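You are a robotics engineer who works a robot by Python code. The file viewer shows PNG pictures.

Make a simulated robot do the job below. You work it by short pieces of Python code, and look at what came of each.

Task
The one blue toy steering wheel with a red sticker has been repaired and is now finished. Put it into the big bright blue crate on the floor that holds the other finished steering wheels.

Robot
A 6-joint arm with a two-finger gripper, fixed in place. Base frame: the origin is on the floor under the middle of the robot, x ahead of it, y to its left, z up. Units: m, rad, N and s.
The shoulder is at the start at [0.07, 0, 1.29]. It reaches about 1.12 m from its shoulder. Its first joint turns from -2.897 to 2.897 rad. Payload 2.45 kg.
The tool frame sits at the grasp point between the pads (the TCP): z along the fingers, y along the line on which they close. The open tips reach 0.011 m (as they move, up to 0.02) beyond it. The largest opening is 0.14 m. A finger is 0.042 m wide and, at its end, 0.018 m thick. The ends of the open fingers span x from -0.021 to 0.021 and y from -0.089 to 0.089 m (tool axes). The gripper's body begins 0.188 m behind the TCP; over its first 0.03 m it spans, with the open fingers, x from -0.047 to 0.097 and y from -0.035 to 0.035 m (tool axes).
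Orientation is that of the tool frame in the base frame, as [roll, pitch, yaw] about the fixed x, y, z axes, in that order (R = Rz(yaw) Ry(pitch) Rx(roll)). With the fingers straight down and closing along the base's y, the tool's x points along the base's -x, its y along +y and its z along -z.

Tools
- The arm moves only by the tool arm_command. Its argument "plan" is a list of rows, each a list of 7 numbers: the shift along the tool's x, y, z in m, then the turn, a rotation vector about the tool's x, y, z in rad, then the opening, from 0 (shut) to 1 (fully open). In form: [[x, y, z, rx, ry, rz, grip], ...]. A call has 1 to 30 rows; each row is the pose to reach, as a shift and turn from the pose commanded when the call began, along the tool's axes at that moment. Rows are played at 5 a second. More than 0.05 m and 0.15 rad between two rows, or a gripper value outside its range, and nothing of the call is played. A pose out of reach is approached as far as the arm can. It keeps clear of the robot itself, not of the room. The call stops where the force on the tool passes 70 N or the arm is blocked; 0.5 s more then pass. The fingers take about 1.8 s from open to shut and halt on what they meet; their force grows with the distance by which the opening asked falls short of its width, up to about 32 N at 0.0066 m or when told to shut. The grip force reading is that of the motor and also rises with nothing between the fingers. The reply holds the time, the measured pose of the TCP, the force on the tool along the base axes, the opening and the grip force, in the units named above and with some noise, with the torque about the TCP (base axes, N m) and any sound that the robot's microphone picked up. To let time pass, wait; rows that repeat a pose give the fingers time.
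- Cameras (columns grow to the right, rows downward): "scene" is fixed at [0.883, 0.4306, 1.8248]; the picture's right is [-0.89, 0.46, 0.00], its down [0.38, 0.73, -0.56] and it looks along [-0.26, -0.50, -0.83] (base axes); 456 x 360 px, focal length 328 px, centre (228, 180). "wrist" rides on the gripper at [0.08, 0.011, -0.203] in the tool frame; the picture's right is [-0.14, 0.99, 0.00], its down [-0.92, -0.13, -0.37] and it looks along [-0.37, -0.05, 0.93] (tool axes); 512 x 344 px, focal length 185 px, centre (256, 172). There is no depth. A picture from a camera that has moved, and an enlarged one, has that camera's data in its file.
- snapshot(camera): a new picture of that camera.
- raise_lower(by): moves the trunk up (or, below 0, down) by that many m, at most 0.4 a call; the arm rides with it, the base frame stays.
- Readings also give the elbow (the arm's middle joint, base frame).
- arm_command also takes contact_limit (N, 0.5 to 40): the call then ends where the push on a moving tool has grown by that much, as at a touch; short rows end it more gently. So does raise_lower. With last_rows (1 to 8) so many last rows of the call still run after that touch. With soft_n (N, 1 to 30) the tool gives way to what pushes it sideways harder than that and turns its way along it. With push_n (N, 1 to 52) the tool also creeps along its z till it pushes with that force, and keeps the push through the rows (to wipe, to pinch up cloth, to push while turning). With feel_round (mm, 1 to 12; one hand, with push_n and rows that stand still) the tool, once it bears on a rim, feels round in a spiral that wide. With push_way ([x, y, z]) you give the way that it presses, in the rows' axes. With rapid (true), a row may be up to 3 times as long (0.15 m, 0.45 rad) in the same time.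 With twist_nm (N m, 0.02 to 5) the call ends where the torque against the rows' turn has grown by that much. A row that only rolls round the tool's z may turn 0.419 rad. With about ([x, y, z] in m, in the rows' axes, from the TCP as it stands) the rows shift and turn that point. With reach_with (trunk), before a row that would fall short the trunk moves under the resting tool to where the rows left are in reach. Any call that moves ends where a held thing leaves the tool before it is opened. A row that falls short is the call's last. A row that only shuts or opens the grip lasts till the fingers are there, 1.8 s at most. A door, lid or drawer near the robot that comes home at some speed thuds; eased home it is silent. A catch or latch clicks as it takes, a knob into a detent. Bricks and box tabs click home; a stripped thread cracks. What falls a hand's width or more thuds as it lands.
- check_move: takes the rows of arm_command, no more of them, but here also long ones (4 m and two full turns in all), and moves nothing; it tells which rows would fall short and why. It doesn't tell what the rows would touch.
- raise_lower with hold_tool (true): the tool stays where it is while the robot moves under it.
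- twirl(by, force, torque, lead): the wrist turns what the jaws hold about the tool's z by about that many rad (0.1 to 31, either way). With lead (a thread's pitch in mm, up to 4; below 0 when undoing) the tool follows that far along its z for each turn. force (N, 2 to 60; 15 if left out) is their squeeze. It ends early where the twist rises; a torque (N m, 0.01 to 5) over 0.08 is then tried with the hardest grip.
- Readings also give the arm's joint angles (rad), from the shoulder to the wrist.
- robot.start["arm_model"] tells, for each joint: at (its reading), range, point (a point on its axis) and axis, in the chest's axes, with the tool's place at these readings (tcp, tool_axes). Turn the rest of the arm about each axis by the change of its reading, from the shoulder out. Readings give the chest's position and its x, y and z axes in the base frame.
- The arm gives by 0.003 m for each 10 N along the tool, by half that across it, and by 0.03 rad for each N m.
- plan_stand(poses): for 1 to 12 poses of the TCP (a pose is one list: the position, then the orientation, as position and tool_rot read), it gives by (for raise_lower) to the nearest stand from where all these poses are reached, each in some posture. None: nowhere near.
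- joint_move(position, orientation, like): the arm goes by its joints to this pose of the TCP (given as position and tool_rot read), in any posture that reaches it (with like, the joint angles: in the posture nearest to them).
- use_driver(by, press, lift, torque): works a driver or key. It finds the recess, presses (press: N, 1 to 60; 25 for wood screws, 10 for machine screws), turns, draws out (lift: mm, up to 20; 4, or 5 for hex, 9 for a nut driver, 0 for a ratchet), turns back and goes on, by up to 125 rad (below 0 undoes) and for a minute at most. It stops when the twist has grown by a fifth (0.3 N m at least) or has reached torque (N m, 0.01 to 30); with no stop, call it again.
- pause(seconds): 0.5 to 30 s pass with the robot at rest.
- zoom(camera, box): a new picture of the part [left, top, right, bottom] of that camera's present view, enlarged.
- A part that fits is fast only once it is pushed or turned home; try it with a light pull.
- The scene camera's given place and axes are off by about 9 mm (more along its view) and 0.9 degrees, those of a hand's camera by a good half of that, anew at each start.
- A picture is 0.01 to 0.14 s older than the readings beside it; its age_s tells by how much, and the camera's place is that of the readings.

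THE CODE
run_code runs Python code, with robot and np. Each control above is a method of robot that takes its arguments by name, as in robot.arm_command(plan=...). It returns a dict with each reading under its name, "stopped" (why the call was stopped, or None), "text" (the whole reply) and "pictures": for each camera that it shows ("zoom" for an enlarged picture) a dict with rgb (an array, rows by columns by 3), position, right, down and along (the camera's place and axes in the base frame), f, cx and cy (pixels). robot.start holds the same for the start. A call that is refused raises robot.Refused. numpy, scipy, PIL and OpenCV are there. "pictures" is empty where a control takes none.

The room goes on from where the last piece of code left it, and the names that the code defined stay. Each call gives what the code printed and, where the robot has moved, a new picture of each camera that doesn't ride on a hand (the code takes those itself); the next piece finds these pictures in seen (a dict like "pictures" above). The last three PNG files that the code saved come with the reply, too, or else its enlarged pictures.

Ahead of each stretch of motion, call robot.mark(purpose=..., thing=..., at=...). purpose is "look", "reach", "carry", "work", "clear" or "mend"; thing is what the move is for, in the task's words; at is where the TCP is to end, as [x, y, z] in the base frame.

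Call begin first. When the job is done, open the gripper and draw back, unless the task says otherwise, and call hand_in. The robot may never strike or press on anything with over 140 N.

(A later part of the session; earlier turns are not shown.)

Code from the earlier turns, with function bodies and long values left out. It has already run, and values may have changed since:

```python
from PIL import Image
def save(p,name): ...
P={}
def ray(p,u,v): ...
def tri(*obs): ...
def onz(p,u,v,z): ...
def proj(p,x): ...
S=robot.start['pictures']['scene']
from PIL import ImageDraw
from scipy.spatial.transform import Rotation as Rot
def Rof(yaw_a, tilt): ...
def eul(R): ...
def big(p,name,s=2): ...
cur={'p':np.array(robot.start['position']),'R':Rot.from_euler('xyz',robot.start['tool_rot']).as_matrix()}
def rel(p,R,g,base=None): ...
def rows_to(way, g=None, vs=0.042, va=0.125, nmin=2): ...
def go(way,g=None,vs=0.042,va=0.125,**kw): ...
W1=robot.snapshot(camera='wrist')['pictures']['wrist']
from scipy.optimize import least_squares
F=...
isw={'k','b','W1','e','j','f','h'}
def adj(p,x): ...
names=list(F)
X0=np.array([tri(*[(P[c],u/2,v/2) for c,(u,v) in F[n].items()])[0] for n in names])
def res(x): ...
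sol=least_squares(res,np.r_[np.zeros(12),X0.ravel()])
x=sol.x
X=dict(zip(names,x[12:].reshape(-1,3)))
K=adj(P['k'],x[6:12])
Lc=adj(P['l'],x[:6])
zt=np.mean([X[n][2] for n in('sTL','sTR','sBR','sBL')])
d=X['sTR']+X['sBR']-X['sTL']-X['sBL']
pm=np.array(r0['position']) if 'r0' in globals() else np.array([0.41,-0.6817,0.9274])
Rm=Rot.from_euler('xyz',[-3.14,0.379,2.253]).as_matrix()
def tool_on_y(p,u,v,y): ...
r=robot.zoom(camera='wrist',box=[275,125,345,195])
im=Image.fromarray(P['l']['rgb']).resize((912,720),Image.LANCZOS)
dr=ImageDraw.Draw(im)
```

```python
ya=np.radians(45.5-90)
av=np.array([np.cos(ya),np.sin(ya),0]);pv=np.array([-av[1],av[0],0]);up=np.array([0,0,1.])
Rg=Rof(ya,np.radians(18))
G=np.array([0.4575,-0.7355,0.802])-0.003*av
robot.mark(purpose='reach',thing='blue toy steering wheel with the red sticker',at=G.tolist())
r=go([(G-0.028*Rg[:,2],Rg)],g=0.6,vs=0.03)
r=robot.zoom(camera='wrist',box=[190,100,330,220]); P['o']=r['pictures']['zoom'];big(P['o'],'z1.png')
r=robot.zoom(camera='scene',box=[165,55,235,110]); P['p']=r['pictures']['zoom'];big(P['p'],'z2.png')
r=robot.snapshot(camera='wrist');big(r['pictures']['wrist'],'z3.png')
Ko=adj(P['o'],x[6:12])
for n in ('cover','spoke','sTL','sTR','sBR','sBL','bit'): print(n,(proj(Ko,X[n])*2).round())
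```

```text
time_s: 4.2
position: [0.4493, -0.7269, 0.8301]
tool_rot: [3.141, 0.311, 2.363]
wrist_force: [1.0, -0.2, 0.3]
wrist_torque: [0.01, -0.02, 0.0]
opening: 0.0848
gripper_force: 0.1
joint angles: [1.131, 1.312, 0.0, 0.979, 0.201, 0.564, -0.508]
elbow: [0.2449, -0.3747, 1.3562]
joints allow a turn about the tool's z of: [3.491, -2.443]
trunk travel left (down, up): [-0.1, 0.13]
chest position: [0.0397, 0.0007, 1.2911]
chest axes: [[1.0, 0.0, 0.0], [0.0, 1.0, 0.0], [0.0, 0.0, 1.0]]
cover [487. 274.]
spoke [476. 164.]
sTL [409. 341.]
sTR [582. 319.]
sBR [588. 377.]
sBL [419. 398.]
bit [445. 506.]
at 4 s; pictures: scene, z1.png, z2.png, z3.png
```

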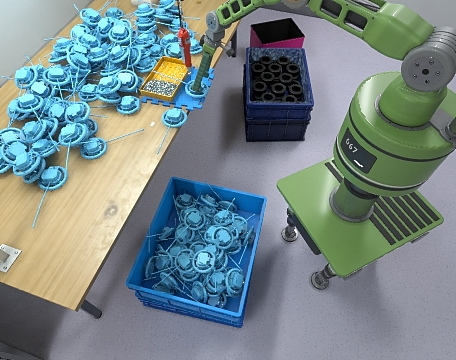

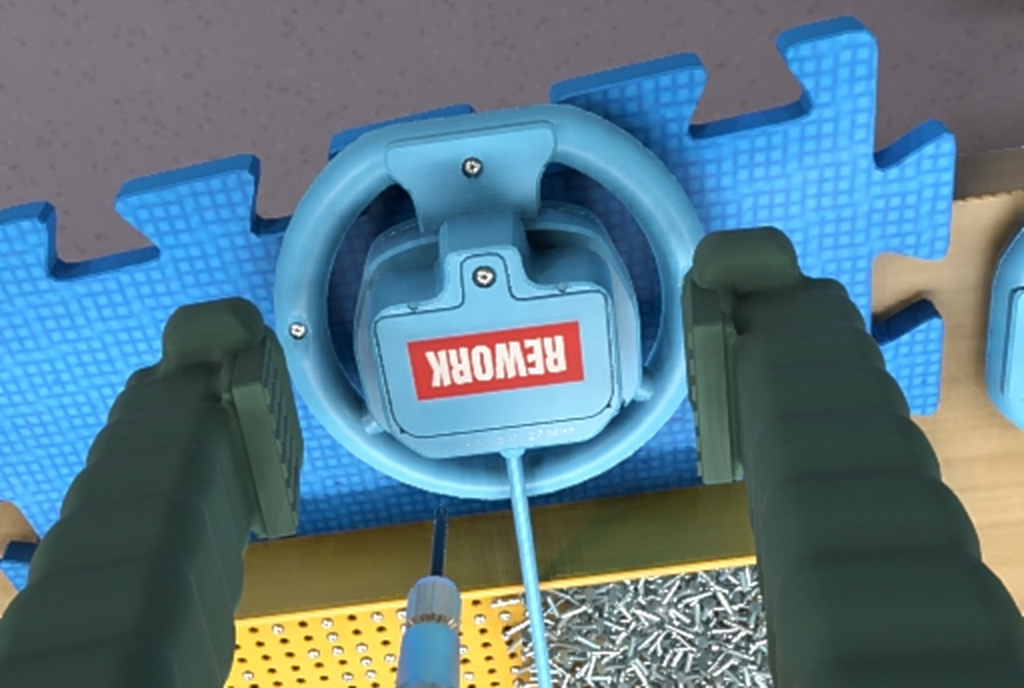

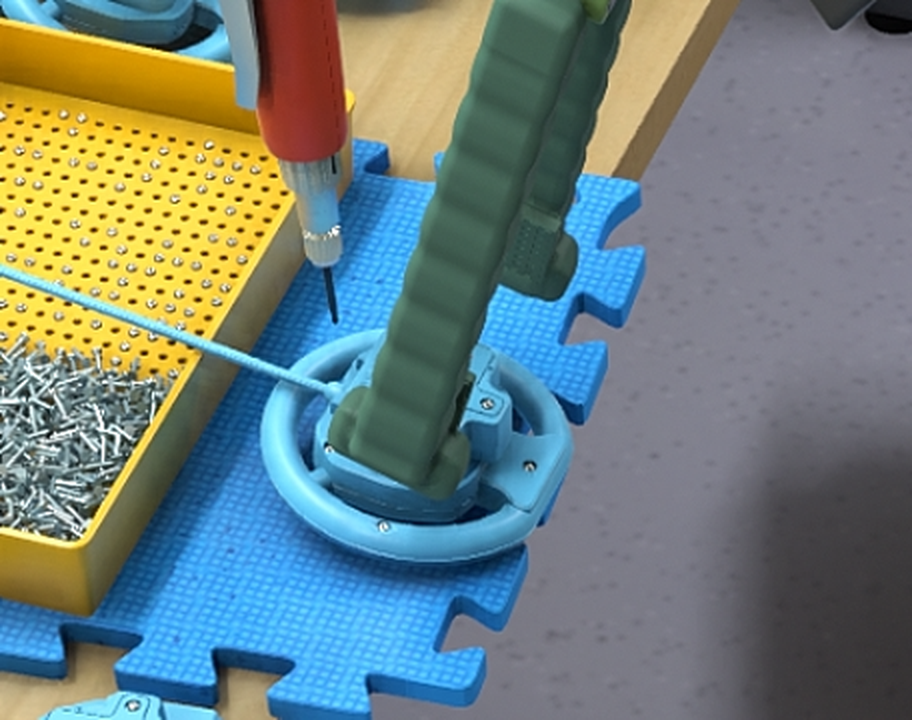

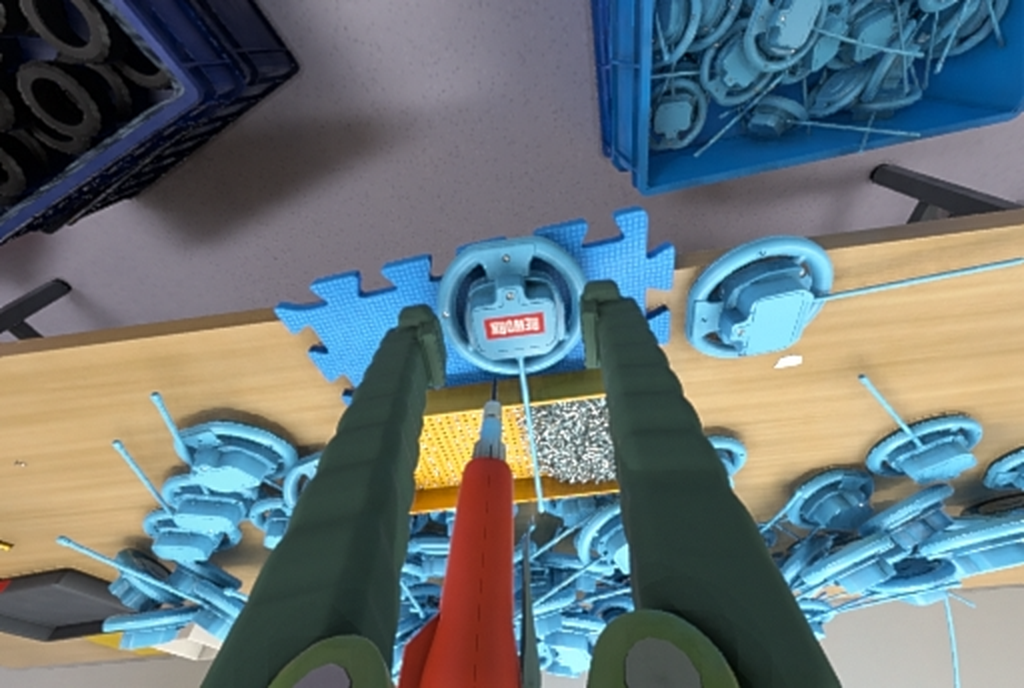

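```python
G2=G-np.array([0,0,0.001])
rows=rows_to([(G2,Rg)],g=0.55,vs=0.015)
rows+= [rel(G2,Rg,0.55),rel(G2,Rg,0.28),rel(G2,Rg,0.28)]
r=robot.arm_command(plan=rows);print(r['text'])
cur['p']=G2;cur['g']=0.28
r=robot.zoom(camera='wrist',box=[190,100,330,220]); P['q']=r['pictures']['zoom'];big(P['q'],'z1.png')
r=robot.zoom(camera='scene',box=[165,55,235,110]); P['r']=r['pictures']['zoom'];big(P['r'],'z2.png')
```

```text
time_s: 6.6
position: [0.456, -0.7329, 0.8019]
tool_rot: [3.14, 0.311, 2.365]
wrist_force: [-1.0, -0.7, 0.2]
mean force: [0.23, -0.19, 0.31]
wrist_torque: [-0.01, -0.01, -0.01]
opening: 0.0673
gripper_force: 31.3
joint angles: [1.127, 1.395, 0.0, 0.878, 0.192, 0.585, -0.496]
elbow: [0.2502, -0.3759, 1.3256]
joints allow a turn about the tool's z of: [3.491, -2.443]
trunk travel left (down, up): [-0.1, 0.13]
chest position: [0.0397, 0.0007, 1.2911]
chest axes: [[1.0, 0.0, 0.0], [0.0, 1.0, 0.0], [0.0, 0.0, 1.0]]
at 7 s; pictures: scene, z1.png, z2.png
```

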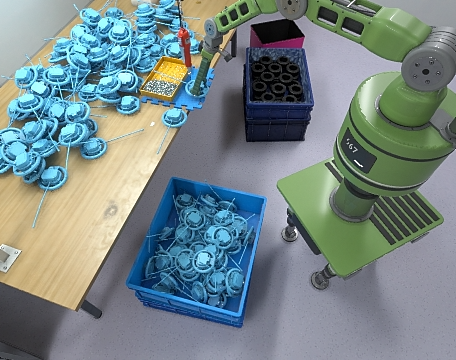

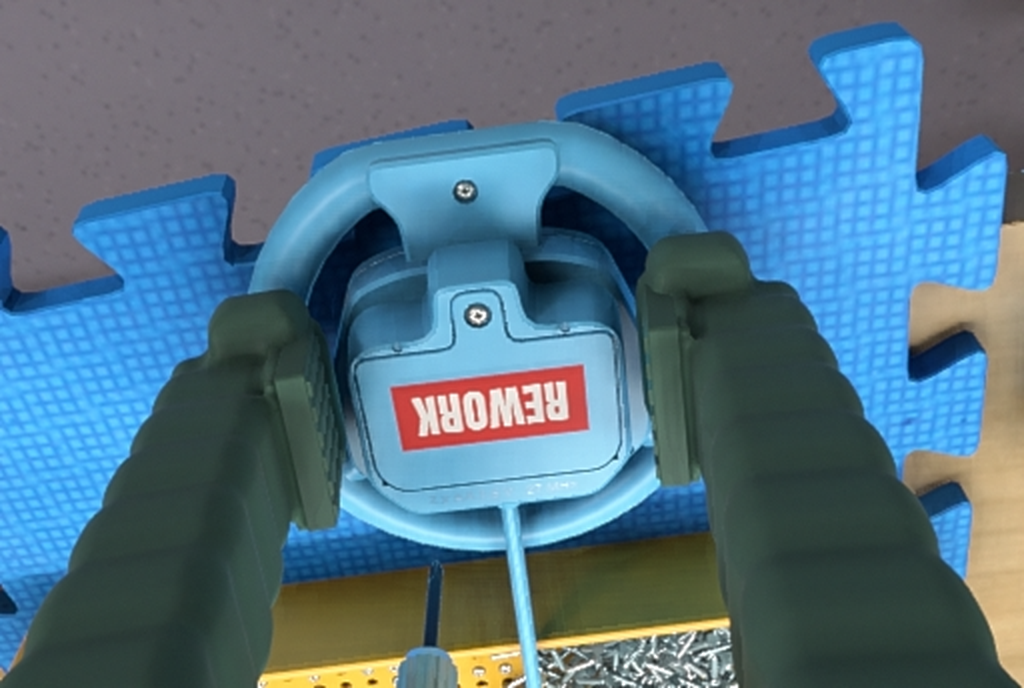

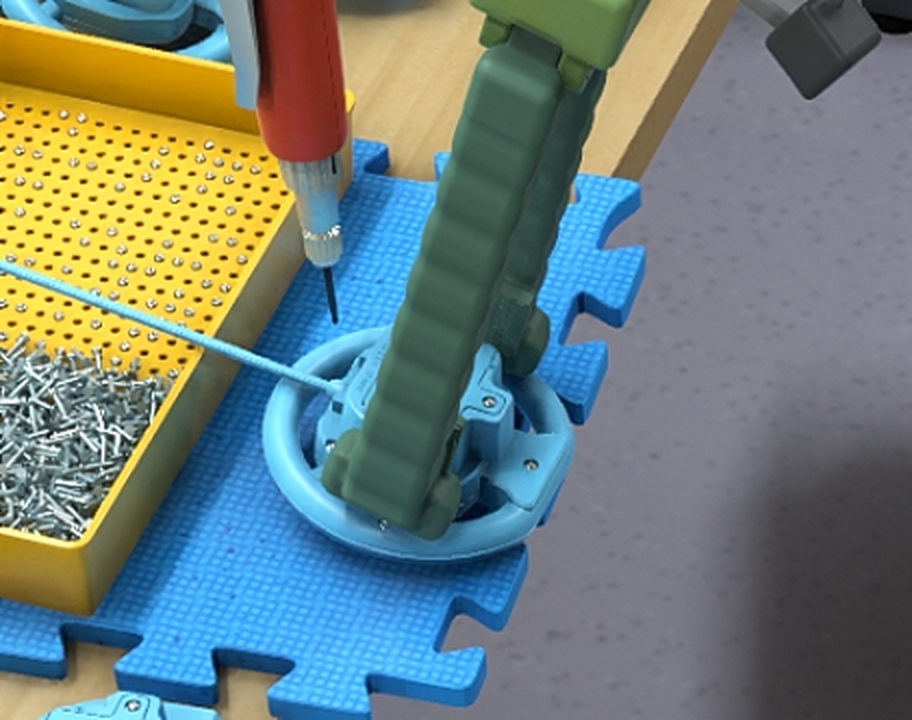

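```python
r=robot.zoom(camera='wrist',box=[205,135,255,195]); big(r['pictures']['zoom'],'z1.png')
r=robot.zoom(camera='wrist',box=[265,125,315,185]); big(r['pictures']['zoom'],'z2.png')
C0=np.array([0.458,-0.7355,0])
def apz(X): return np.round([(X-C0)@av,(X-C0)@pv,X[2]],4)
def on_p(cam,u,v,pp):
    o,d=ray(cam,u,v);s=(pp-(o-C0)@pv)/(d@pv);return apz(o+s*d)
for n,uv,pp in [('top edge',(390,432),0.0275),('block base',(385,468),0.029),('step edge',(380,484),0.035),('step line',(380,492),0.035),('step low',(385,515),0.034)]:
    print(n,on_p(Lc,uv[0]/2,uv[1]/2,pp))
Lr=adj(P['r'],x[:6])
print('finger tip',on_p(Lr,380/2,520/2,0.052))
Sa=adj(S,x[:6])
Pc=adj(P['c'],x[:6])
print('table edge',[apz(onz(Sa,u,v,0.74)) for u,v in [(77,310),(150,178),(250,3)]])
print('crate',[apz(onz(adj(P['d'],x[:6]),*a,0.32)) for a in [(168,25),(369,68),(313,322),(70,252)]])
print('bit',apz(X['bit']),'ant',apz(X['anttip']))
im=Image.fromarray(P['l']['rgb']).crop((120,140,300,300)).resize((900,800),Image.LANCZOS);im.save('z3.png')
```

```text
top edge [0.0038 0.0275 0.7998]
block base [0.0065 0.029  0.7839]
step edge [0.0063 0.035  0.7815]
step line [0.0067 0.035  0.7778]
step low [0.0061 0.034  0.7664]
finger tip [-2.000e-04  5.200e-02  7.809e-01]
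table edge [array([0.0135, 1.0491, 0.74  ]), array([0.0123, 0.5198, 0.74  ]), array([-0.0101, -0.8851,  0.74  ])]
crate [array([0.1019, 0.239 , 0.32  ]), array([-0.4334,  0.2042,  0.32  ]), array([-0.4713,  0.8267,  0.32  ]), array([0.0672, 0.851 , 0.32  ])]
bit [ 0.0424 -0.019   0.8021] ant [ 0.2237 -0.0024  0.8168]
at 7 s; pictures: z1.png, z2.png, z3.png
```

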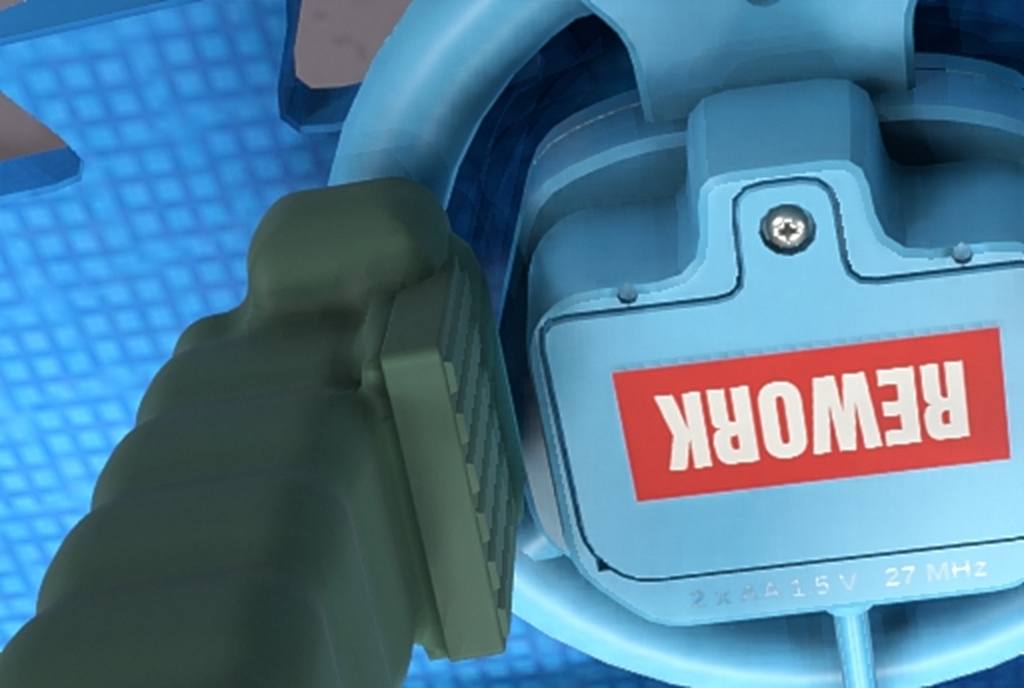

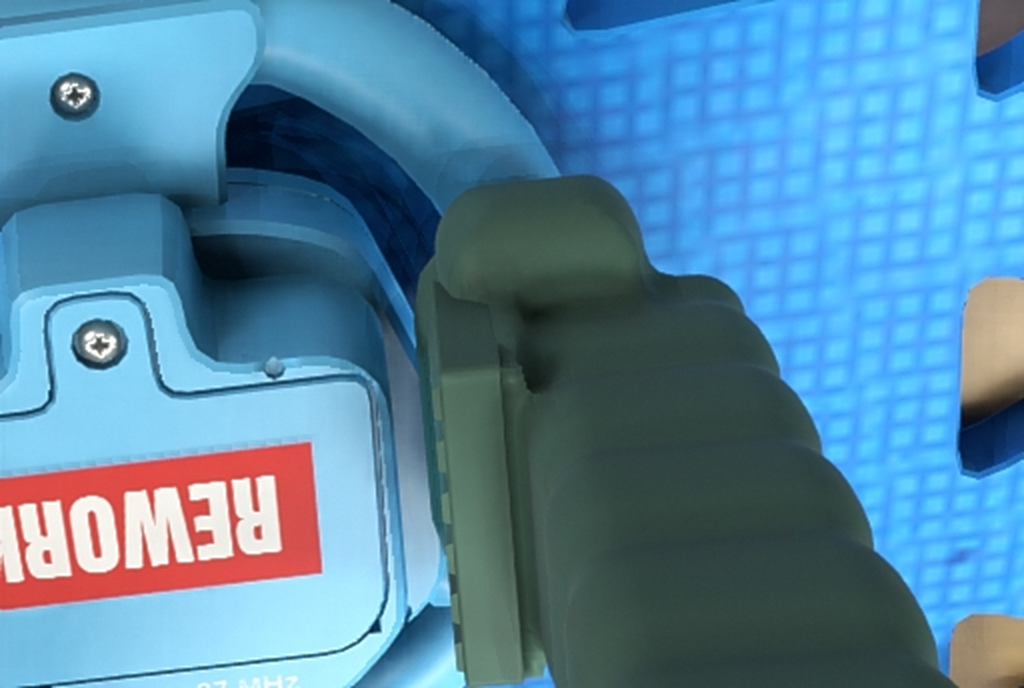

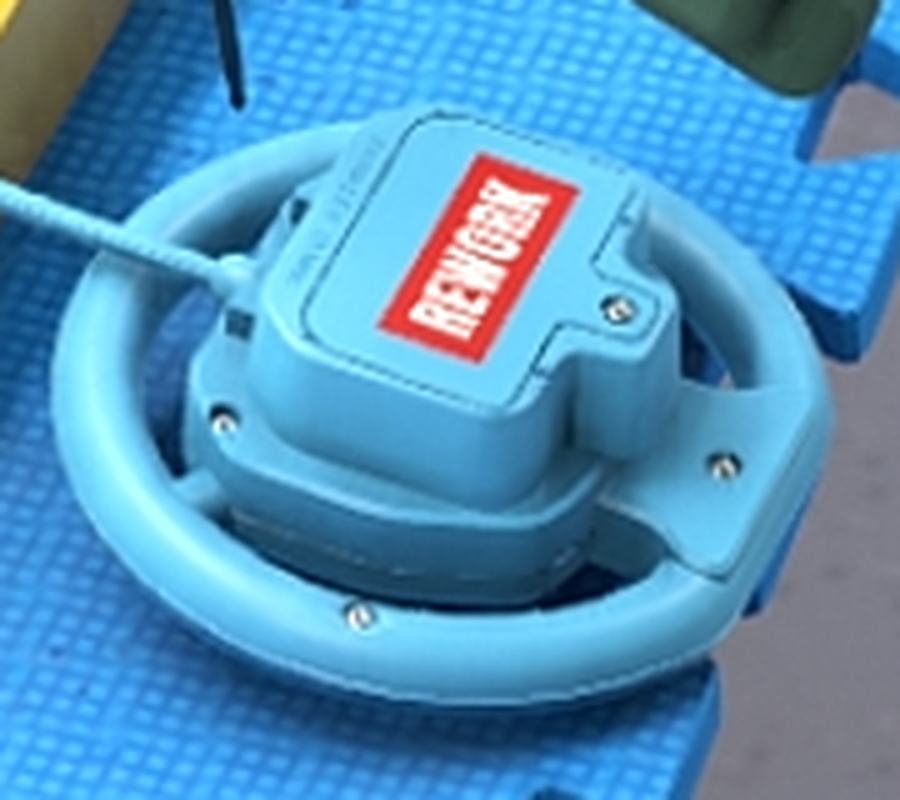

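```python
G3=G2+np.array([0,0,0.006])+0.002*av
robot.mark(purpose='mend',thing='blue toy steering wheel with the red sticker',at=G3.tolist())
rows=[rel(G2,Rg,0.52),rel(G2,Rg,0.52),rel(G3,Rg,0.52),rel(G3,Rg,0.52),rel(G3,Rg,0.25),rel(G3,Rg,0.25)]
r=robot.arm_command(plan=rows);print(r['text'])
cur['p']=G3;cur['g']=0.25
r=robot.zoom(camera='wrist',box=[190,100,330,220]); P['q']=r['pictures']['zoom'];big(P['q'],'z1.png')
r=robot.zoom(camera='scene',box=[165,55,235,110]); P['r']=r['pictures']['zoom'];big(P['r'],'z2.png')
```

```text
time_s: 9.3
position: [0.4576, -0.7358, 0.8085]
tool_rot: [3.14, 0.311, 2.365]
wrist_force: [0.1, -0.2, -0.1]
mean force: [0.08, 0.12, 0.0]
wrist_torque: [-0.02, 0.03, 0.03]
opening: 0.0583
gripper_force: 32.0
joint angles: [1.126, 1.391, 0.0, 0.869, 0.188, 0.597, -0.489]
elbow: [0.2469, -0.3773, 1.3249]
joints allow a turn about the tool's z of: [3.491, -2.443]
trunk travel left (down, up): [-0.1, 0.13]
chest position: [0.0397, 0.0007, 1.2911]
chest axes: [[1.0, 0.0, 0.0], [0.0, 1.0, 0.0], [0.0, 0.0, 1.0]]
at 9 s; pictures: scene, z1.png, z2.png
```

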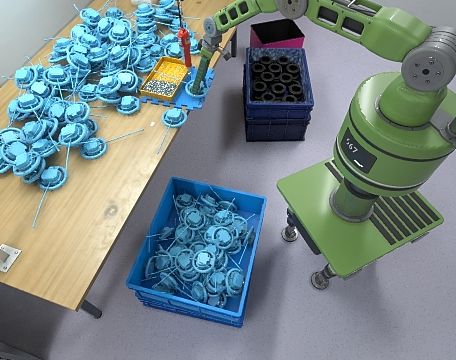

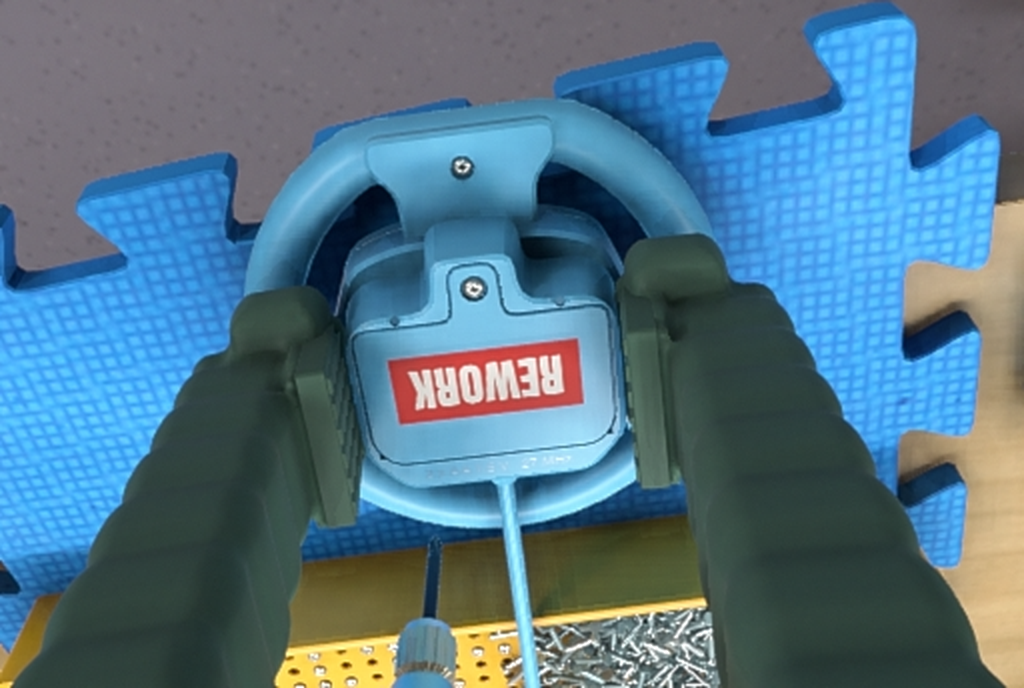

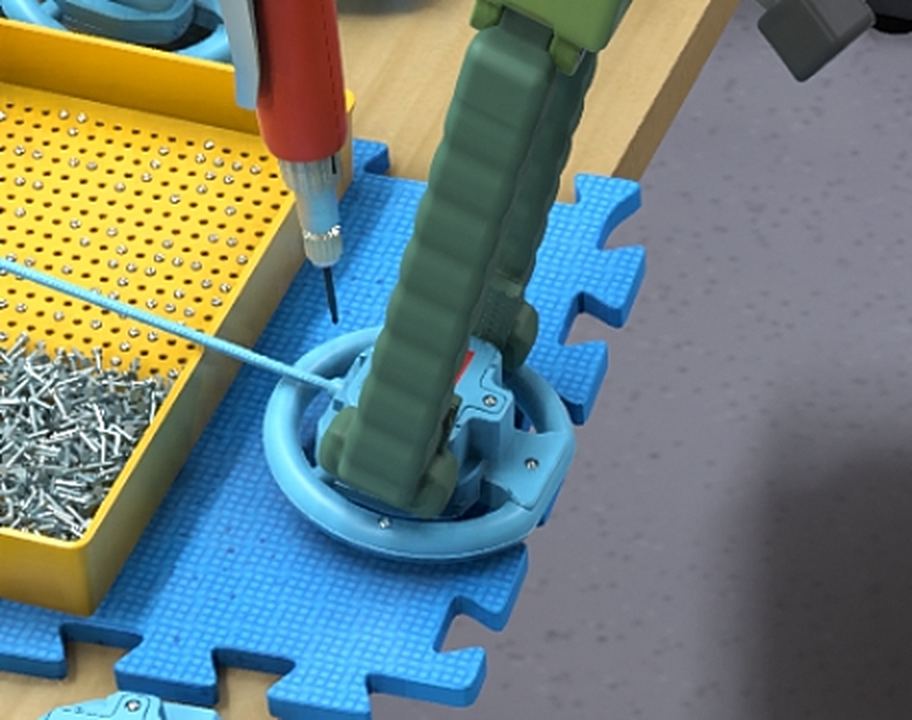

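```python
from scipy.interpolate import PchipInterpolator
def apz2(a,p,z): return G3+a*av+p*pv+z*up
H=np.array([0.52,-0.19,0.62])
wp=[G3,apz2(-0.008,0.001,0.007),apz2(-0.05,0.010,0.018),apz2(-0.14,0.045,0.035),apz2(-0.25,0.17,0.025),apz2(-0.31,0.33,-0.06),H]
yw=np.radians([-44.5,-44.5,-44.5,-42,-27,-3,15]);tl=np.radians([18,18,18,18,16,13,12])
s=np.r_[0,np.cumsum([np.linalg.norm(wp[i+1]-wp[i]) for i in range(len(wp)-1)])]
fp=PchipInterpolator(s,np.array(wp));fy=PchipInterpolator(s,yw);ft=PchipInterpolator(s,tl)
st=[0.004,0.008,0.014,0.022,0.03,0.038];en=[0.034,0.024,0.012]
n=int(np.ceil((s[-1]-sum(st)-sum(en))/0.044));mid=[(s[-1]-sum(st)-sum(en))/n]*n
ts=np.cumsum(st+mid+en);ts[-1]=s[-1]
poses=[(fp(t),Rof(float(fy(t)),float(ft(t)))) for t in ts]
rows=[rel(p,R,0.25) for p,R in poses]
tipT=Rg.T@(X['anttip']+[0,0,0.003]-G3)
for p,R in poses:
    tip=p+R@tipT;q=np.array([X['bit'][0],X['bit'][1]]);d=(tip-p)[:2];u=np.clip((q-p[:2])@d/(d@d),0,1)
    print(apz(p),apz(tip),'dist to driver',np.linalg.norm(p[:2]+u*d-q).round(3))
print(len(rows),robot.check_move(plan=rows)['text'])
```

```text
[-0.0042 -0.      0.81  ] [ 0.2209 -0.0021  0.8228] dist to driver 0.019
[-1.040e-02  8.000e-04  8.145e-01] [ 0.2147 -0.0013  0.8273] dist to driver 0.019
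[-0.0231  0.003   0.8189] [0.202  0.0009 0.8317] dist to driver 0.021
[-0.0447  0.0078  0.8236] [0.1804 0.0057 0.8364] dist to driver 0.026
[-0.0736  0.0155  0.8302] [0.1515 0.0141 0.843 ] dist to driver 0.034
[-0.1111  0.0262  0.8384] [0.114  0.0287 0.8512] dist to driver 0.047
[-0.1439  0.0472  0.842 ] [0.0811 0.0556 0.8548] dist to driver 0.073
[-0.1716  0.0766  0.8411] [0.0528 0.0947 0.853 ] dist to driver 0.113
[-0.1998  0.108   0.839 ] [0.0231 0.1405 0.8489] dist to driver 0.161
[-0.2269  0.1397  0.8359] [-0.007   0.1889  0.8432] dist to driver 0.214
[-0.2516  0.17    0.832 ] [-0.0361  0.2359  0.8369] dist to driver 0.267
[-0.2713  0.2019  0.8231] [-0.0618  0.2852  0.8255] dist to driver 0.321
[-0.2858  0.2377  0.807 ] [-0.0847  0.3398  0.8065] dist to driver 0.378
[-0.2966  0.2744  0.7859] [-0.1062  0.3951  0.7826] dist to driver 0.429
[-0.3056  0.3092  0.7625] [-0.1272  0.447   0.7568] dist to driver 0.473
[-0.3144  0.3394  0.7388] [-0.1484  0.4919  0.7315] dist to driver 0.505
[-0.3225  0.367   0.7117] [-0.1694  0.5324  0.7031] dist to driver 0.531
[-0.3295  0.3929  0.6806] [-0.1898  0.5696  0.6709] dist to driver 0.555
[-0.3342  0.4129  0.6521] [-0.2059  0.5981  0.6417] dist to driver 0.573
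[-0.337   0.4262  0.6309] [-0.2168  0.6167  0.6202] dist to driver 0.585
[-0.3381  0.4325  0.62  ] [-0.222   0.6255  0.6092] dist to driver 0.591
21 would fall short: row 17, 18, 19, 20, 21 (row 17: joint 6 at its end (1 is at the shoulder); short by 0.04 m and 0.087 rad; another posture of the arm reaches the last pose; with reach_with the robot looks for a place from which the rows are in reach)
at 9 s; pictures: scene
```

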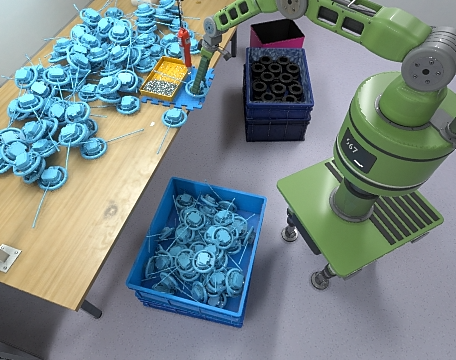

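```python
AM=robot.start['arm_model']
def fk(q,chest=np.array([0.0397,0.0007,1.2911])):
    R=np.eye(3);t=np.zeros(3)
    for i in range(7):
        ax=np.array(AM['axis'][i])
        if np.linalg.norm(ax)<.5: continue
        Ri=Rot.from_rotvec(ax/np.linalg.norm(ax)*(q[i]-AM['at'][i])).as_matrix();pt=np.array(AM['point'][i])
        t=t+R@(pt-Ri@pt);R=R@Ri
    return chest+t+R@np.array(AM['tcp']),R@np.array(AM['tool_axes']).T
qn=np.array([1.126,1.391,0.0,0.869,0.188,0.597,-0.489]);print(fk(qn)[0],eul(fk(qn)[1]))
idx=[0,1,3,4,5,6]
def ik(p,R,q0,dz=0):
    ch=np.array([0.0397,0.0007,1.2911+dz])
    def f(v):
        q=np.zeros(7);q[idx]=v;pp,RR=fk(q,ch)
        return np.r_[pp-p,0.3*Rot.from_matrix(RR.T@R).as_rotvec(),0.0005*(v-q0[idx])]
    s_=least_squares(f,q0[idx]);q=np.zeros(7);q[idx]=s_.x;return q,np.linalg.norm(s_.fun[:6])
SH=np.array([0.0697,0.0007])
def Rrad(p,yaw,lean,side=0.):
    # tool z leans radially by lean (and sideways by side); the antenna side (-x) heads along yaw
    e=np.r_[p[:2]-SH,0];e/=np.linalg.norm(e);n_=np.cross(up,e)
    z=(e*np.sin(lean)-up*np.cos(lean))*np.cos(side)+n_*np.sin(side)
    y=np.cross(z,-np.array([np.cos(yaw),np.sin(yaw),0]));y/=np.linalg.norm(y)
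    return np.column_stack([np.cross(y,z),y,z])
e=np.r_[G3[:2]-SH,0];e/=np.linalg.norm(e);n_=np.cross(up,e)
side0=np.arcsin(Rg[:,2]@n_);lean0=np.arctan2(Rg[:,2]@e,-Rg[2,2]);print(np.degrees([side0,lean0]),Rot.from_matrix(Rrad(G3,ya,lean0,side0).T@Rg).magnitude())
fl=PchipInterpolator(s,[lean0,lean0,lean0,np.radians(16),np.radians(12),np.radians(10),np.radians(10)])
fs=PchipInterpolator(s,[side0,side0,side0,side0*0.5,0,0,0])
poses=[(fp(t),Rrad(fp(t),float(fy(t)),float(fl(t)),float(fs(t)))) for t in ts]
rows=[rel(p,R,0.25) for p,R in poses];q=qn
for p,R in poses:
    q,er=ik(p,R,q);tip=p+R@tipT
    print(apz(p),apz(tip),q.round(2),round(er,4))
print(len(rows),robot.check_move(plan=rows)['text'])
```

```text
[ 0.45723134 -0.73423392  0.80815388] [3.1409, 0.3108, 2.3639]
[ 5.40355188 17.195467  ] 9.095075044042005e-17
[-0.0042 -0.      0.81  ] [ 0.2209 -0.0021  0.8228] [ 1.13  1.38  0.    0.9   0.19  0.58 -0.5 ] 0.0
[-1.040e-02  8.000e-04  8.145e-01] [ 0.2147 -0.0012  0.8273] [ 1.13  1.35  0.    0.95  0.2   0.56 -0.51] 0.0
[-0.0231  0.003   0.8189] [0.202  0.001  0.8317] [ 1.13  1.31  0.    1.03  0.22  0.52 -0.53] 0.0
[-0.0447  0.0078  0.8236] [0.1804 0.0058 0.8364] [ 1.14  1.25  0.    1.16  0.25  0.45 -0.57] 0.0
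[-0.0736  0.0155  0.8302] [0.1515 0.0142 0.8423] [ 1.14  1.17  0.    1.31  0.28  0.37 -0.62] 0.0
[-0.1111  0.0262  0.8384] [0.1142 0.029  0.8471] [ 1.13  1.09  0.    1.48  0.27  0.29 -0.63] 0.0
[-0.1439  0.0472  0.842 ] [0.0814 0.0558 0.8465] [ 1.11  1.03  0.    1.62  0.25  0.22 -0.62] 0.0
[-0.1716  0.0766  0.8411] [0.0531 0.0947 0.841 ] [ 1.07  0.99  0.    1.73  0.22  0.16 -0.6 ] 0.0
[-0.1998  0.108   0.839 ] [0.0233 0.1401 0.8331] [ 1.03  0.96  0.    1.83  0.16  0.11 -0.57] 0.0
[-0.2269  0.1397  0.8359] [-0.0069  0.1879  0.8244] [ 0.98  0.94  0.    1.92  0.08  0.06 -0.51] 0.0
[-0.2516  0.17    0.832 ] [-0.0361  0.2344  0.8165] [ 0.93  0.92  0.    1.99  0.    0.02 -0.47] 0.0
[-0.2713  0.2019  0.8231] [-0.0619  0.2834  0.805 ] [ 0.87  0.93  0.    2.05 -0.   -0.03 -0.49] 0.0
[-0.2858  0.2377  0.807 ] [-0.0847  0.3376  0.7864] [ 0.81  0.96  0.    2.07 -0.   -0.07 -0.52] 0.0
[-0.2966  0.2744  0.7859] [-0.106   0.3928  0.7633] [ 0.73  1.    0.    2.07 -0.   -0.11 -0.54] 0.0
[-0.3056  0.3092  0.7625] [-0.1268  0.4445  0.7385] [ 0.66  1.06  0.    2.05 -0.   -0.14 -0.56] 0.0
[-0.3144  0.3394  0.7388] [-0.1477  0.4893  0.7142] [ 0.6   1.12  0.    2.03 -0.   -0.18 -0.58] 0.0
[-0.3225  0.367   0.7117] [-0.1684  0.5298  0.6866] [ 0.54  1.18  0.    1.99 -0.   -0.2  -0.6 ] 0.0
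[-0.3295  0.3929  0.6806] [-0.1885  0.567   0.655 ] [ 0.48  1.26  0.    1.94 -0.   -0.23 -0.63] 0.0
[-0.3342  0.4129  0.6521] [-0.2044  0.5954  0.6261] [ 0.44  1.33  0.    1.88 -0.   -0.23 -0.65] 0.0
[-0.337   0.4262  0.6309] [-0.2151  0.614   0.6045] [ 0.41  1.38  0.    1.83 -0.   -0.24 -0.66] 0.0
[-0.3381  0.4325  0.62  ] [-0.2202  0.6229  0.5934] [ 0.4   1.4   0.    1.8  -0.   -0.24 -0.67] 0.0
21 every row is in reach
at 9 s; pictures: scene
```

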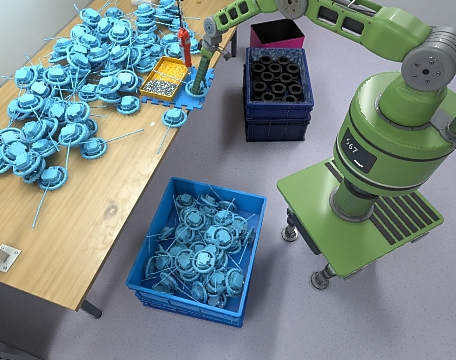

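```python
fz=PchipInterpolator(s,[0,0,0,0.008,0.016,0.005,0])
poses=[(fp(t)+up*float(fz(t)),Rrad(fp(t),float(fy(t)),float(fl(t)),float(fs(t)))) for t in ts]
rows=[rel(p,R,0.25) for p,R in poses]
c=robot.check_move(plan=rows)['text'];print(c)
assert 'every row' in c
robot.mark(purpose='carry',thing='blue toy steering wheel with the red sticker',at=[0.52,-0.17,0.30])
r=robot.arm_command(plan=rows);print(r['text'])
cur['p'],cur['R']=poses[-1]
W2=robot.snapshot(camera='wrist')['pictures']['wrist'];big(W2,'z1.png')
r=robot.zoom(camera='scene',box=[135,20,245,130]); big(r['pictures']['zoom'],'z2.png')
```

```text
every row is in reach
time_s: 14.1
position: [0.5193, -0.1901, 0.6217]
tool_rot: [-3.035, 0.131, -2.864]
wrist_force: [0.9, -0.1, -1.0]
wrist_torque: [0.01, -0.01, -0.01]
opening: 0.0583
gripper_force: 31.9
joint angles: [0.398, 1.398, 0.0, 1.801, 0.005, -0.227, -0.674]
elbow: [0.4544, -0.1597, 1.324]
joints allow a turn about the tool's z of: [3.665, -2.269]
trunk travel left (down, up): [-0.1, 0.13]
chest position: [0.0397, 0.0007, 1.2911]
chest axes: [[1.0, 0.0, 0.0], [0.0, 1.0, 0.0], [0.0, 0.0, 1.0]]
at 14 s; pictures: scene, z1.png, z2.png
```

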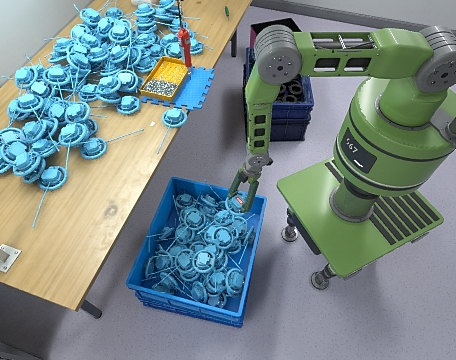

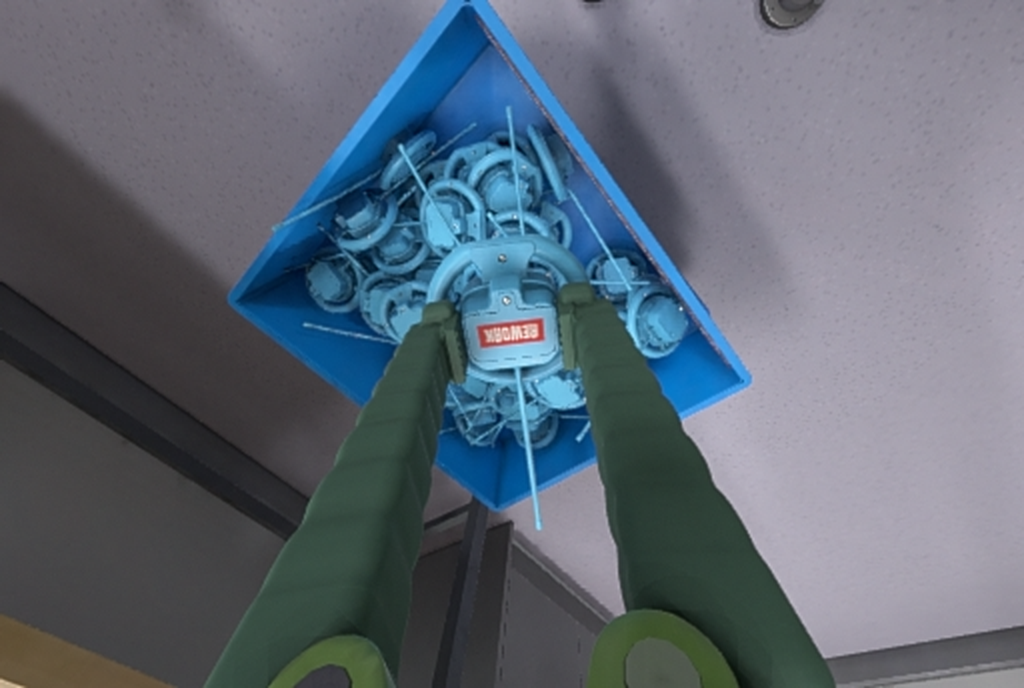

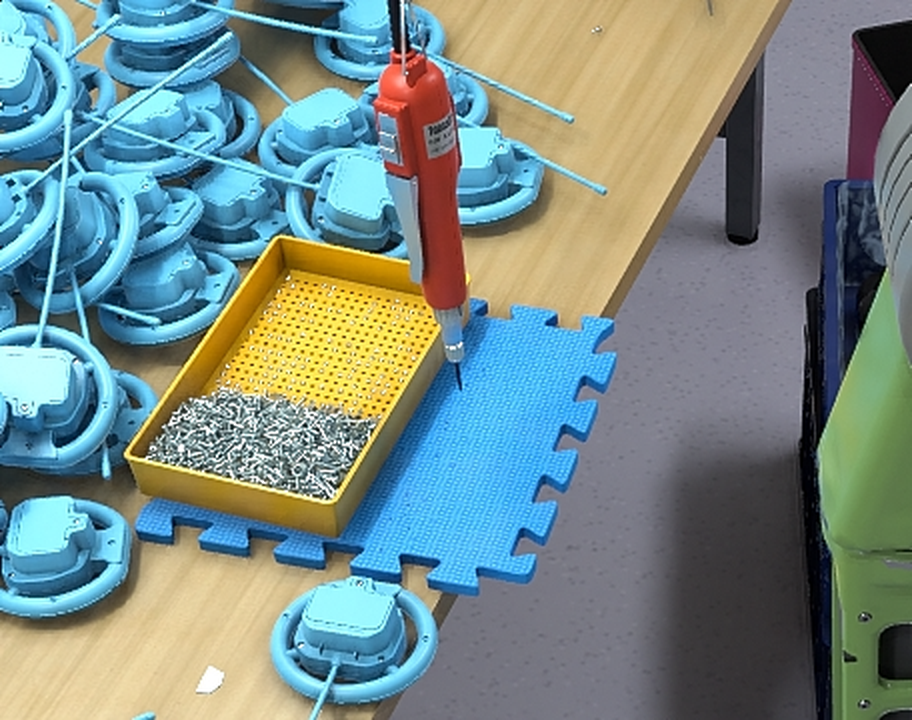

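```python
r=robot.zoom(camera='wrist',box=[165,30,345,160]); P['s']=r['pictures']['zoom'];big(P['s'],'z1.png')
r=robot.zoom(camera='scene',box=[195,205,265,275]); P['t']=r['pictures']['zoom'];big(P['t'],'z2.png')
big(P['i'],'z3.png')
```

```text
at 14 s; pictures: z1.png, z2.png, z3.png
```

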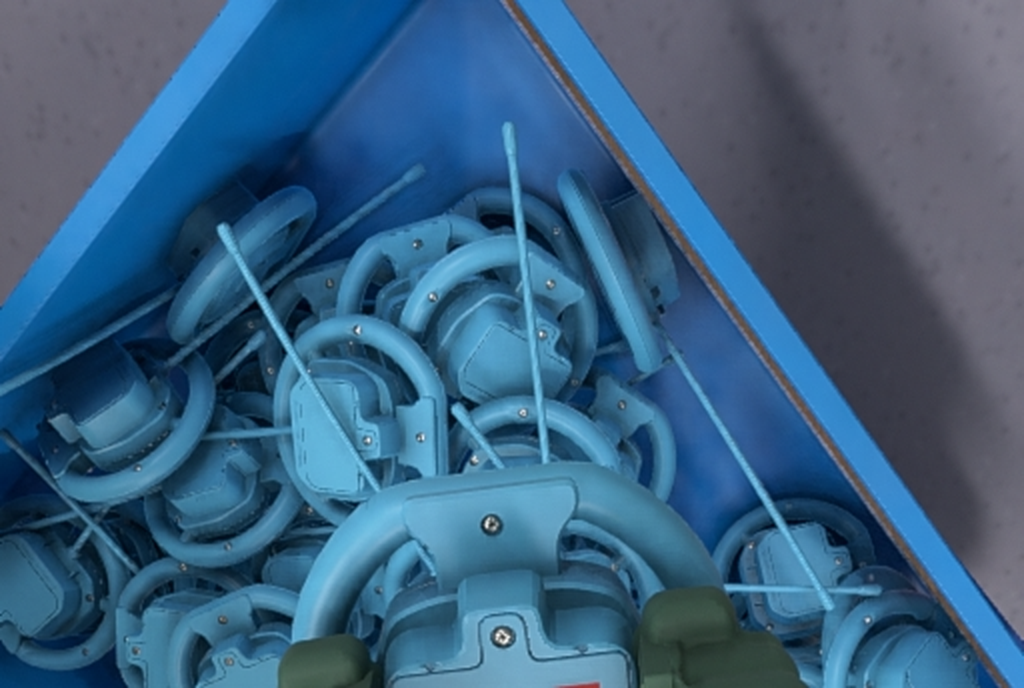

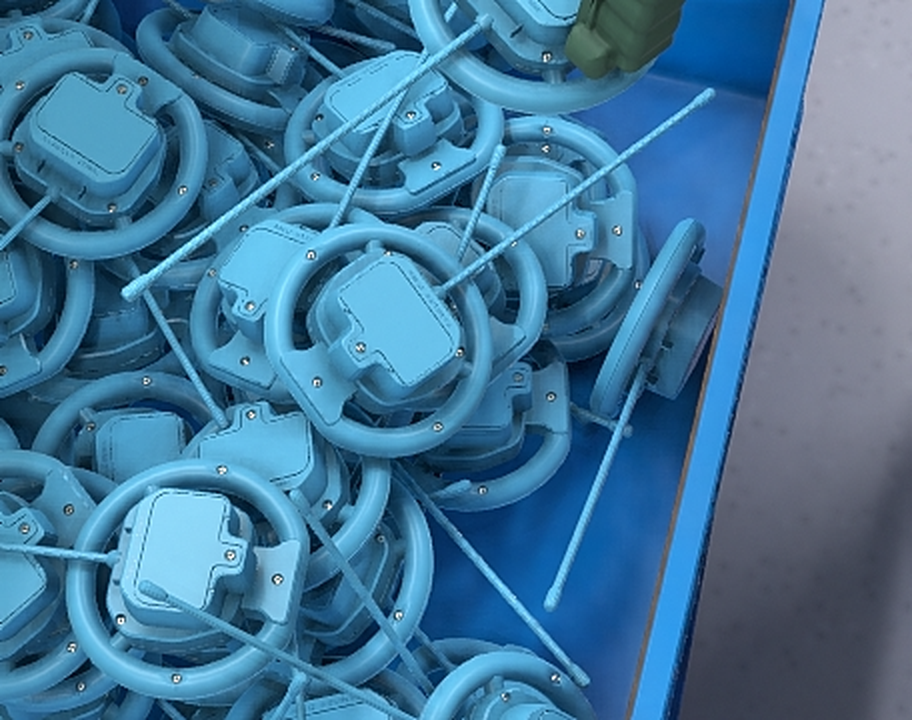

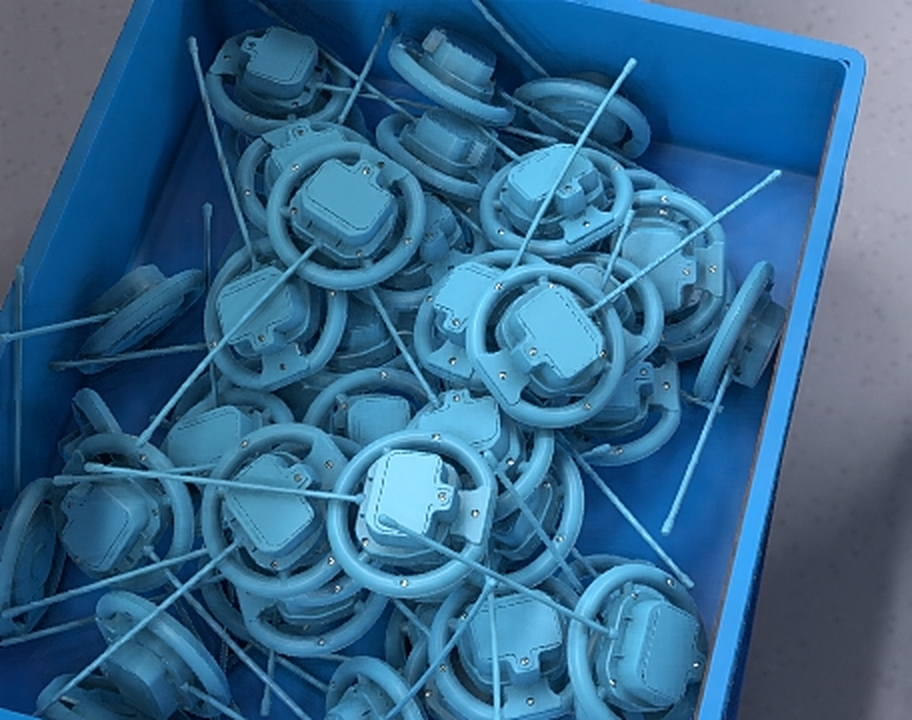

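```python
Ks=adj(P['s'],x[6:12]);Lt=adj(P['t'],x[:6]);Li=adj(P['i'],x[:6]);Kj=adj(P['j'],x[6:12])
for n,a,b in [('w2 spoke',(420,437),(436,166)),('w2 cover',(368,440),(411,115)),('w9 spoke',(550,284),(617,230)),('w9 cover',(542,334),(580,233)),('w9 rim',(432,297),(547,129)),
 ('w10 spoke',(622,405),(551,397)),('w4 ant tip',(508,126),(710,94)),('side ant tip',(828,607),(551,606)),('side ant root',(668,338),(640,385)),('w11 rim',(522,411),(524,289)),('w11 ant tip',(457,408),(498,148)),('w12 rim',(867,620),(555,679)),('ant x tip',(878,590),(585,682)),('side top',(572,172),(692,222)),('side top2',(655,370),(603,412))]:
    p,e_=tri((Ks,a[0]/2,a[1]/2),(Lt,b[0]/2,b[1]/2));print(n,p,apz(p),e_[0])
# pose of top wheels from their screws (one view + known shape)
Mw=np.array([X[n] for n in('cover','spoke','rimR','rimL','hubscr')]);cen=(X['rimR']+X['rimL'])/2
Mw=(Mw-cen)@np.column_stack([av,pv,up])
print(Mw.round(4))
def pnp(cam,obs,z0=0.28):
    ids=list(obs);uv=np.array([obs[i] for i in ids])/2;best=None
    for y0 in np.arange(0,6.28,1.0):
        c0=onz(cam,*uv.mean(0),z0)
        f=lambda v: np.concatenate([proj(cam,v[:3]+Rot.from_rotvec(v[3:]).apply(Mw[i]))-u for i,u in zip(ids,uv)])
        s_=least_squares(f,np.r_[c0,0,0,y0-3.14])
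        if best is None or s_.cost<best.cost: best=s_
    R=Rot.from_rotvec(best.x[3:]).as_matrix()
    return best.x[:3].round(3),apz(best.x[:3]),R[:,2].round(2),round(best.cost,2)
print('w4',pnp(Lt,{0:(360,348),1:(317,382),2:(438,427),3:(311,255),4:(459,353)}))
print('w5',pnp(Lt,{0:(231,554),1:(278,579),2:(222,470),3:(176,679)}))
print('w1',pnp(Lt,{0:(122,89),1:(143,80),2:(19,86),3:(182,190)}))
W2a=adj(W2,x[6:12])
print('floor corner B',tri((W2a,490/2,42/2),(Li,815/2,178/2)))
print('rim',[apz(onz(W2a,u/2,v/2,0.322)) for u,v in [(232,298),(748,380),(497,510)]])
print('inner near wall',[apz(onz(Ks,u/2,v/2,0.322)) for u,v in [(510,0),(1015,688)]])
```

```text
w2 spoke [ 0.5352 -0.2681  0.2887] [-0.2725  0.3875  0.2887] 0.0037
w2 cover [ 0.537  -0.2921  0.3048] [-0.2544  0.3716  0.3048] 0.0035
w9 spoke [ 0.4578 -0.214   0.2411] [-0.3657  0.3718  0.2411] 0.0035
w9 cover [ 0.4803 -0.2138  0.2591] [-0.3498  0.3877  0.2591] 0.0035
w9 rim [ 0.4698 -0.2708  0.2674] [-0.3173  0.3397  0.2674] 0.0038
w10 spoke [ 0.5208 -0.1642  0.1956] [-0.3556  0.4515  0.1956] 0.0034
w4 ant tip [ 0.3925 -0.2397  0.2912] [-0.3942  0.3077  0.2912] 0.0035
side ant tip [ 0.5914 -0.0373  0.291 ] [-0.3942  0.5915  0.291 ] 0.0034
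side ant root [ 0.4793 -0.1457  0.2054] [-0.3982  0.4356  0.2054] 0.0033
w11 rim [ 0.5195 -0.214   0.2386] [-0.3217  0.4151  0.2386] 0.0112
w11 ant tip [ 0.5109 -0.2467  0.3233] [-0.3049  0.3857  0.3233] 0.0028
w12 rim [ 0.6021 -0.0097  0.2743] [-0.4059  0.6187  0.2743] 0.0024
ant x tip [ 0.5878 -0.0053  0.2622] [-0.4192  0.6118  0.2622] 0.0023
side top [ 0.4079 -0.214   0.2022] [-0.4013  0.3368  0.2022] 0.001
side top2 [ 0.4993 -0.148   0.1876] [-0.3823  0.448   0.1876] 0.0039
[[-0.0225  0.0001  0.0214]
 [-0.0367  0.0003 -0.0032]
 [-0.0001  0.0496  0.0004]
 [ 0.0001 -0.0496 -0.0004]
 [ 0.0282  0.029   0.0104]]
w4 (array([ 0.616, -0.166,  0.356]), array([-0.286 ,  0.517 ,  0.3559]), array([-0.66, -0.41, -0.63]), np.float64(0.82))
w5 (array([ 0.741, -0.085,  0.395]), array([-0.2541,  0.6618,  0.395 ]), array([ 0.02, -0.79, -0.61]), np.float64(0.13))
w1 (array([ 0.684, -0.338,  0.323]), array([-0.1179,  0.4418,  0.3229]), array([-0.14, -0.71, -0.69]), np.float64(0.06))
floor corner B (array([ 0.3108, -0.2957,  0.1198]), [0.002, 0.002])
rim [array([0.0957, 0.2394, 0.322 ]), array([-0.4617,  0.8084,  0.322 ]), array([0.0635, 0.8474, 0.322 ])]
inner near wall [array([-0.4192,  0.2781,  0.322 ]), array([-0.4478,  0.6744,  0.322 ])]
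at 14 s; pictures: none, as the robot has not moved
```

```python
Mall=np.array([X[n] for n in('cover','spoke','rimR','rimL','hubscr','anttip')])
Mw=(Mall-cen)@np.column_stack([av,pv,up])
Mw=Rot.from_euler('y',np.radians(6)).apply(Mw)   # take out the wheel's tilt on the mat
Mw=np.vstack([Mw,Mw[4]*[1,-1,1]]);print(Mw.round(4))
def pnp(obs,z0=0.28):
    best=None
    c0=onz(obs[0][0],obs[0][2]/2,obs[0][3]/2,z0)
    def f(v):
        R=Rot.from_rotvec(v[3:])
        return np.concatenate([(proj(c,v[:3]+R.apply(Mw[i]))-np.array([u,w])/2)/(4 if i==5 else 1)/(1 if c is Lt or c is Li else 2) for c,i,u,w in obs]+[(R.apply(up)-up)*0.7])
    for y0 in np.arange(-3,3.1,1.0):
        s_=least_squares(f,np.r_[c0,0,0,y0])
        if best is None or s_.cost<best.cost: best=s_
    return best.x[:3],Rot.from_rotvec(best.x[3:]).as_matrix(),best.cost
WH={}
WH['w4']=pnp([(Lt,0,360,348),(Lt,1,317,382),(Lt,3,438,427),(Lt,2,311,255),(Lt,6,459,353),(Lt,4,375,256),(Lt,5,710,94),(Ks,5,508,126)])
WH['w5']=pnp([(Lt,0,231,554),(Lt,1,278,579),(Lt,3,222,470),(Lt,2,176,679),(Lt,4,121,620),(Li,5,57,481)])
WH['w1']=pnp([(Lt,0,122,89),(Lt,1,143,80),(Lt,3,19,86),(Lt,2,182,190),(Lt,4,112,209),(Kj,0,492,454),(Kj,1,468,419),(Li,5,143,443),(Kj,5,665,680)])
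WH['w2']=pnp([(Lt,0,411,115),(Lt,1,436,166),(Ks,0,368,440),(Ks,1,420,437),(Ks,3,358,330),(Lt,2,327,180)])
WH['w9']=pnp([(Lt,0,580,233),(Lt,1,617,230),(Ks,0,542,334),(Ks,1,550,284),(Ks,3,432,297),(Lt,3,547,129)])
WH['w3']=pnp([(Lt,0,251,293),(Lt,1,245,361),(Li,5,632,63),(Kj,5,471,156),(Ks,5,224,229)])
WH['w10']=pnp([(Lt,0,520,378),(Lt,1,551,397),(Lt,2,483,491),(Ks,1,622,405)])
for k,(c,R,co) in WH.items(): print(k,c.round(3),apz(c),'n',R[:,2].round(2),'ant',R[:,0].round(2),round(co,2))
r=robot.zoom(camera='scene',box=[175,195,245,265]); P['u']=r['pictures']['zoom'];big(P['u'],'z1.png')
r=robot.zoom(camera='wrist',box=[160,80,250,175]); P['v']=r['pictures']['zoom'];big(P['v'],'z2.png')
r=robot.zoom(camera='wrist',box=[235,55,355,185]); P['w']=r['pictures']['zoom'];big(P['w'],'z3.png')
```

```text
[[-2.010e-02  1.000e-04  2.360e-02]
 [-3.680e-02  3.000e-04  6.000e-04]
 [-1.000e-04  4.960e-02  4.000e-04]
 [ 1.000e-04 -4.960e-02 -4.000e-04]
 [ 2.910e-02  2.900e-02  7.400e-03]
 [ 2.271e-01 -2.900e-03  1.640e-02]
 [ 2.910e-02 -2.900e-02  7.400e-03]]
w4 [ 0.615 -0.171  0.344] [-0.2837  0.5127  0.3444] n [-0.31  0.22  0.92] ant [-0.92 -0.3  -0.24] 12.76
w5 [ 0.739 -0.089  0.388] [-0.2526  0.6585  0.388 ] n [ 0.11 -0.15  0.98] ant [ 0.81 -0.56 -0.17] 7.25
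w1 [ 0.681 -0.349  0.303] [-0.1119  0.4323  0.3028] n [-0.01  0.11  0.99] ant [ 0.86  0.5  -0.05] 2.29
w2 [ 0.536 -0.299  0.276] [-0.2507  0.3658  0.2764] n [ 0.17 -0.37  0.91] ant [ 0.09 -0.92 -0.39] 17.26
w9 [ 0.488 -0.232  0.239] [-0.3316  0.3798  0.239 ] n [0.36 0.42 0.83] ant [ 0.85 -0.52 -0.1 ] 15.75
w3 [ 0.638 -0.219  0.323] [-0.2334  0.4946  0.3227] n [ 0.13 -0.35  0.93] ant [-0.81 -0.58 -0.1 ] 10.1
w10 [ 0.553 -0.177  0.197] [-0.3234  0.4646  0.1973] n [-0.04  0.02  1.  ] ant [ 0.91 -0.4   0.04] 3.86
at 14 s; pictures: z1.png, z2.png, z3.png
```

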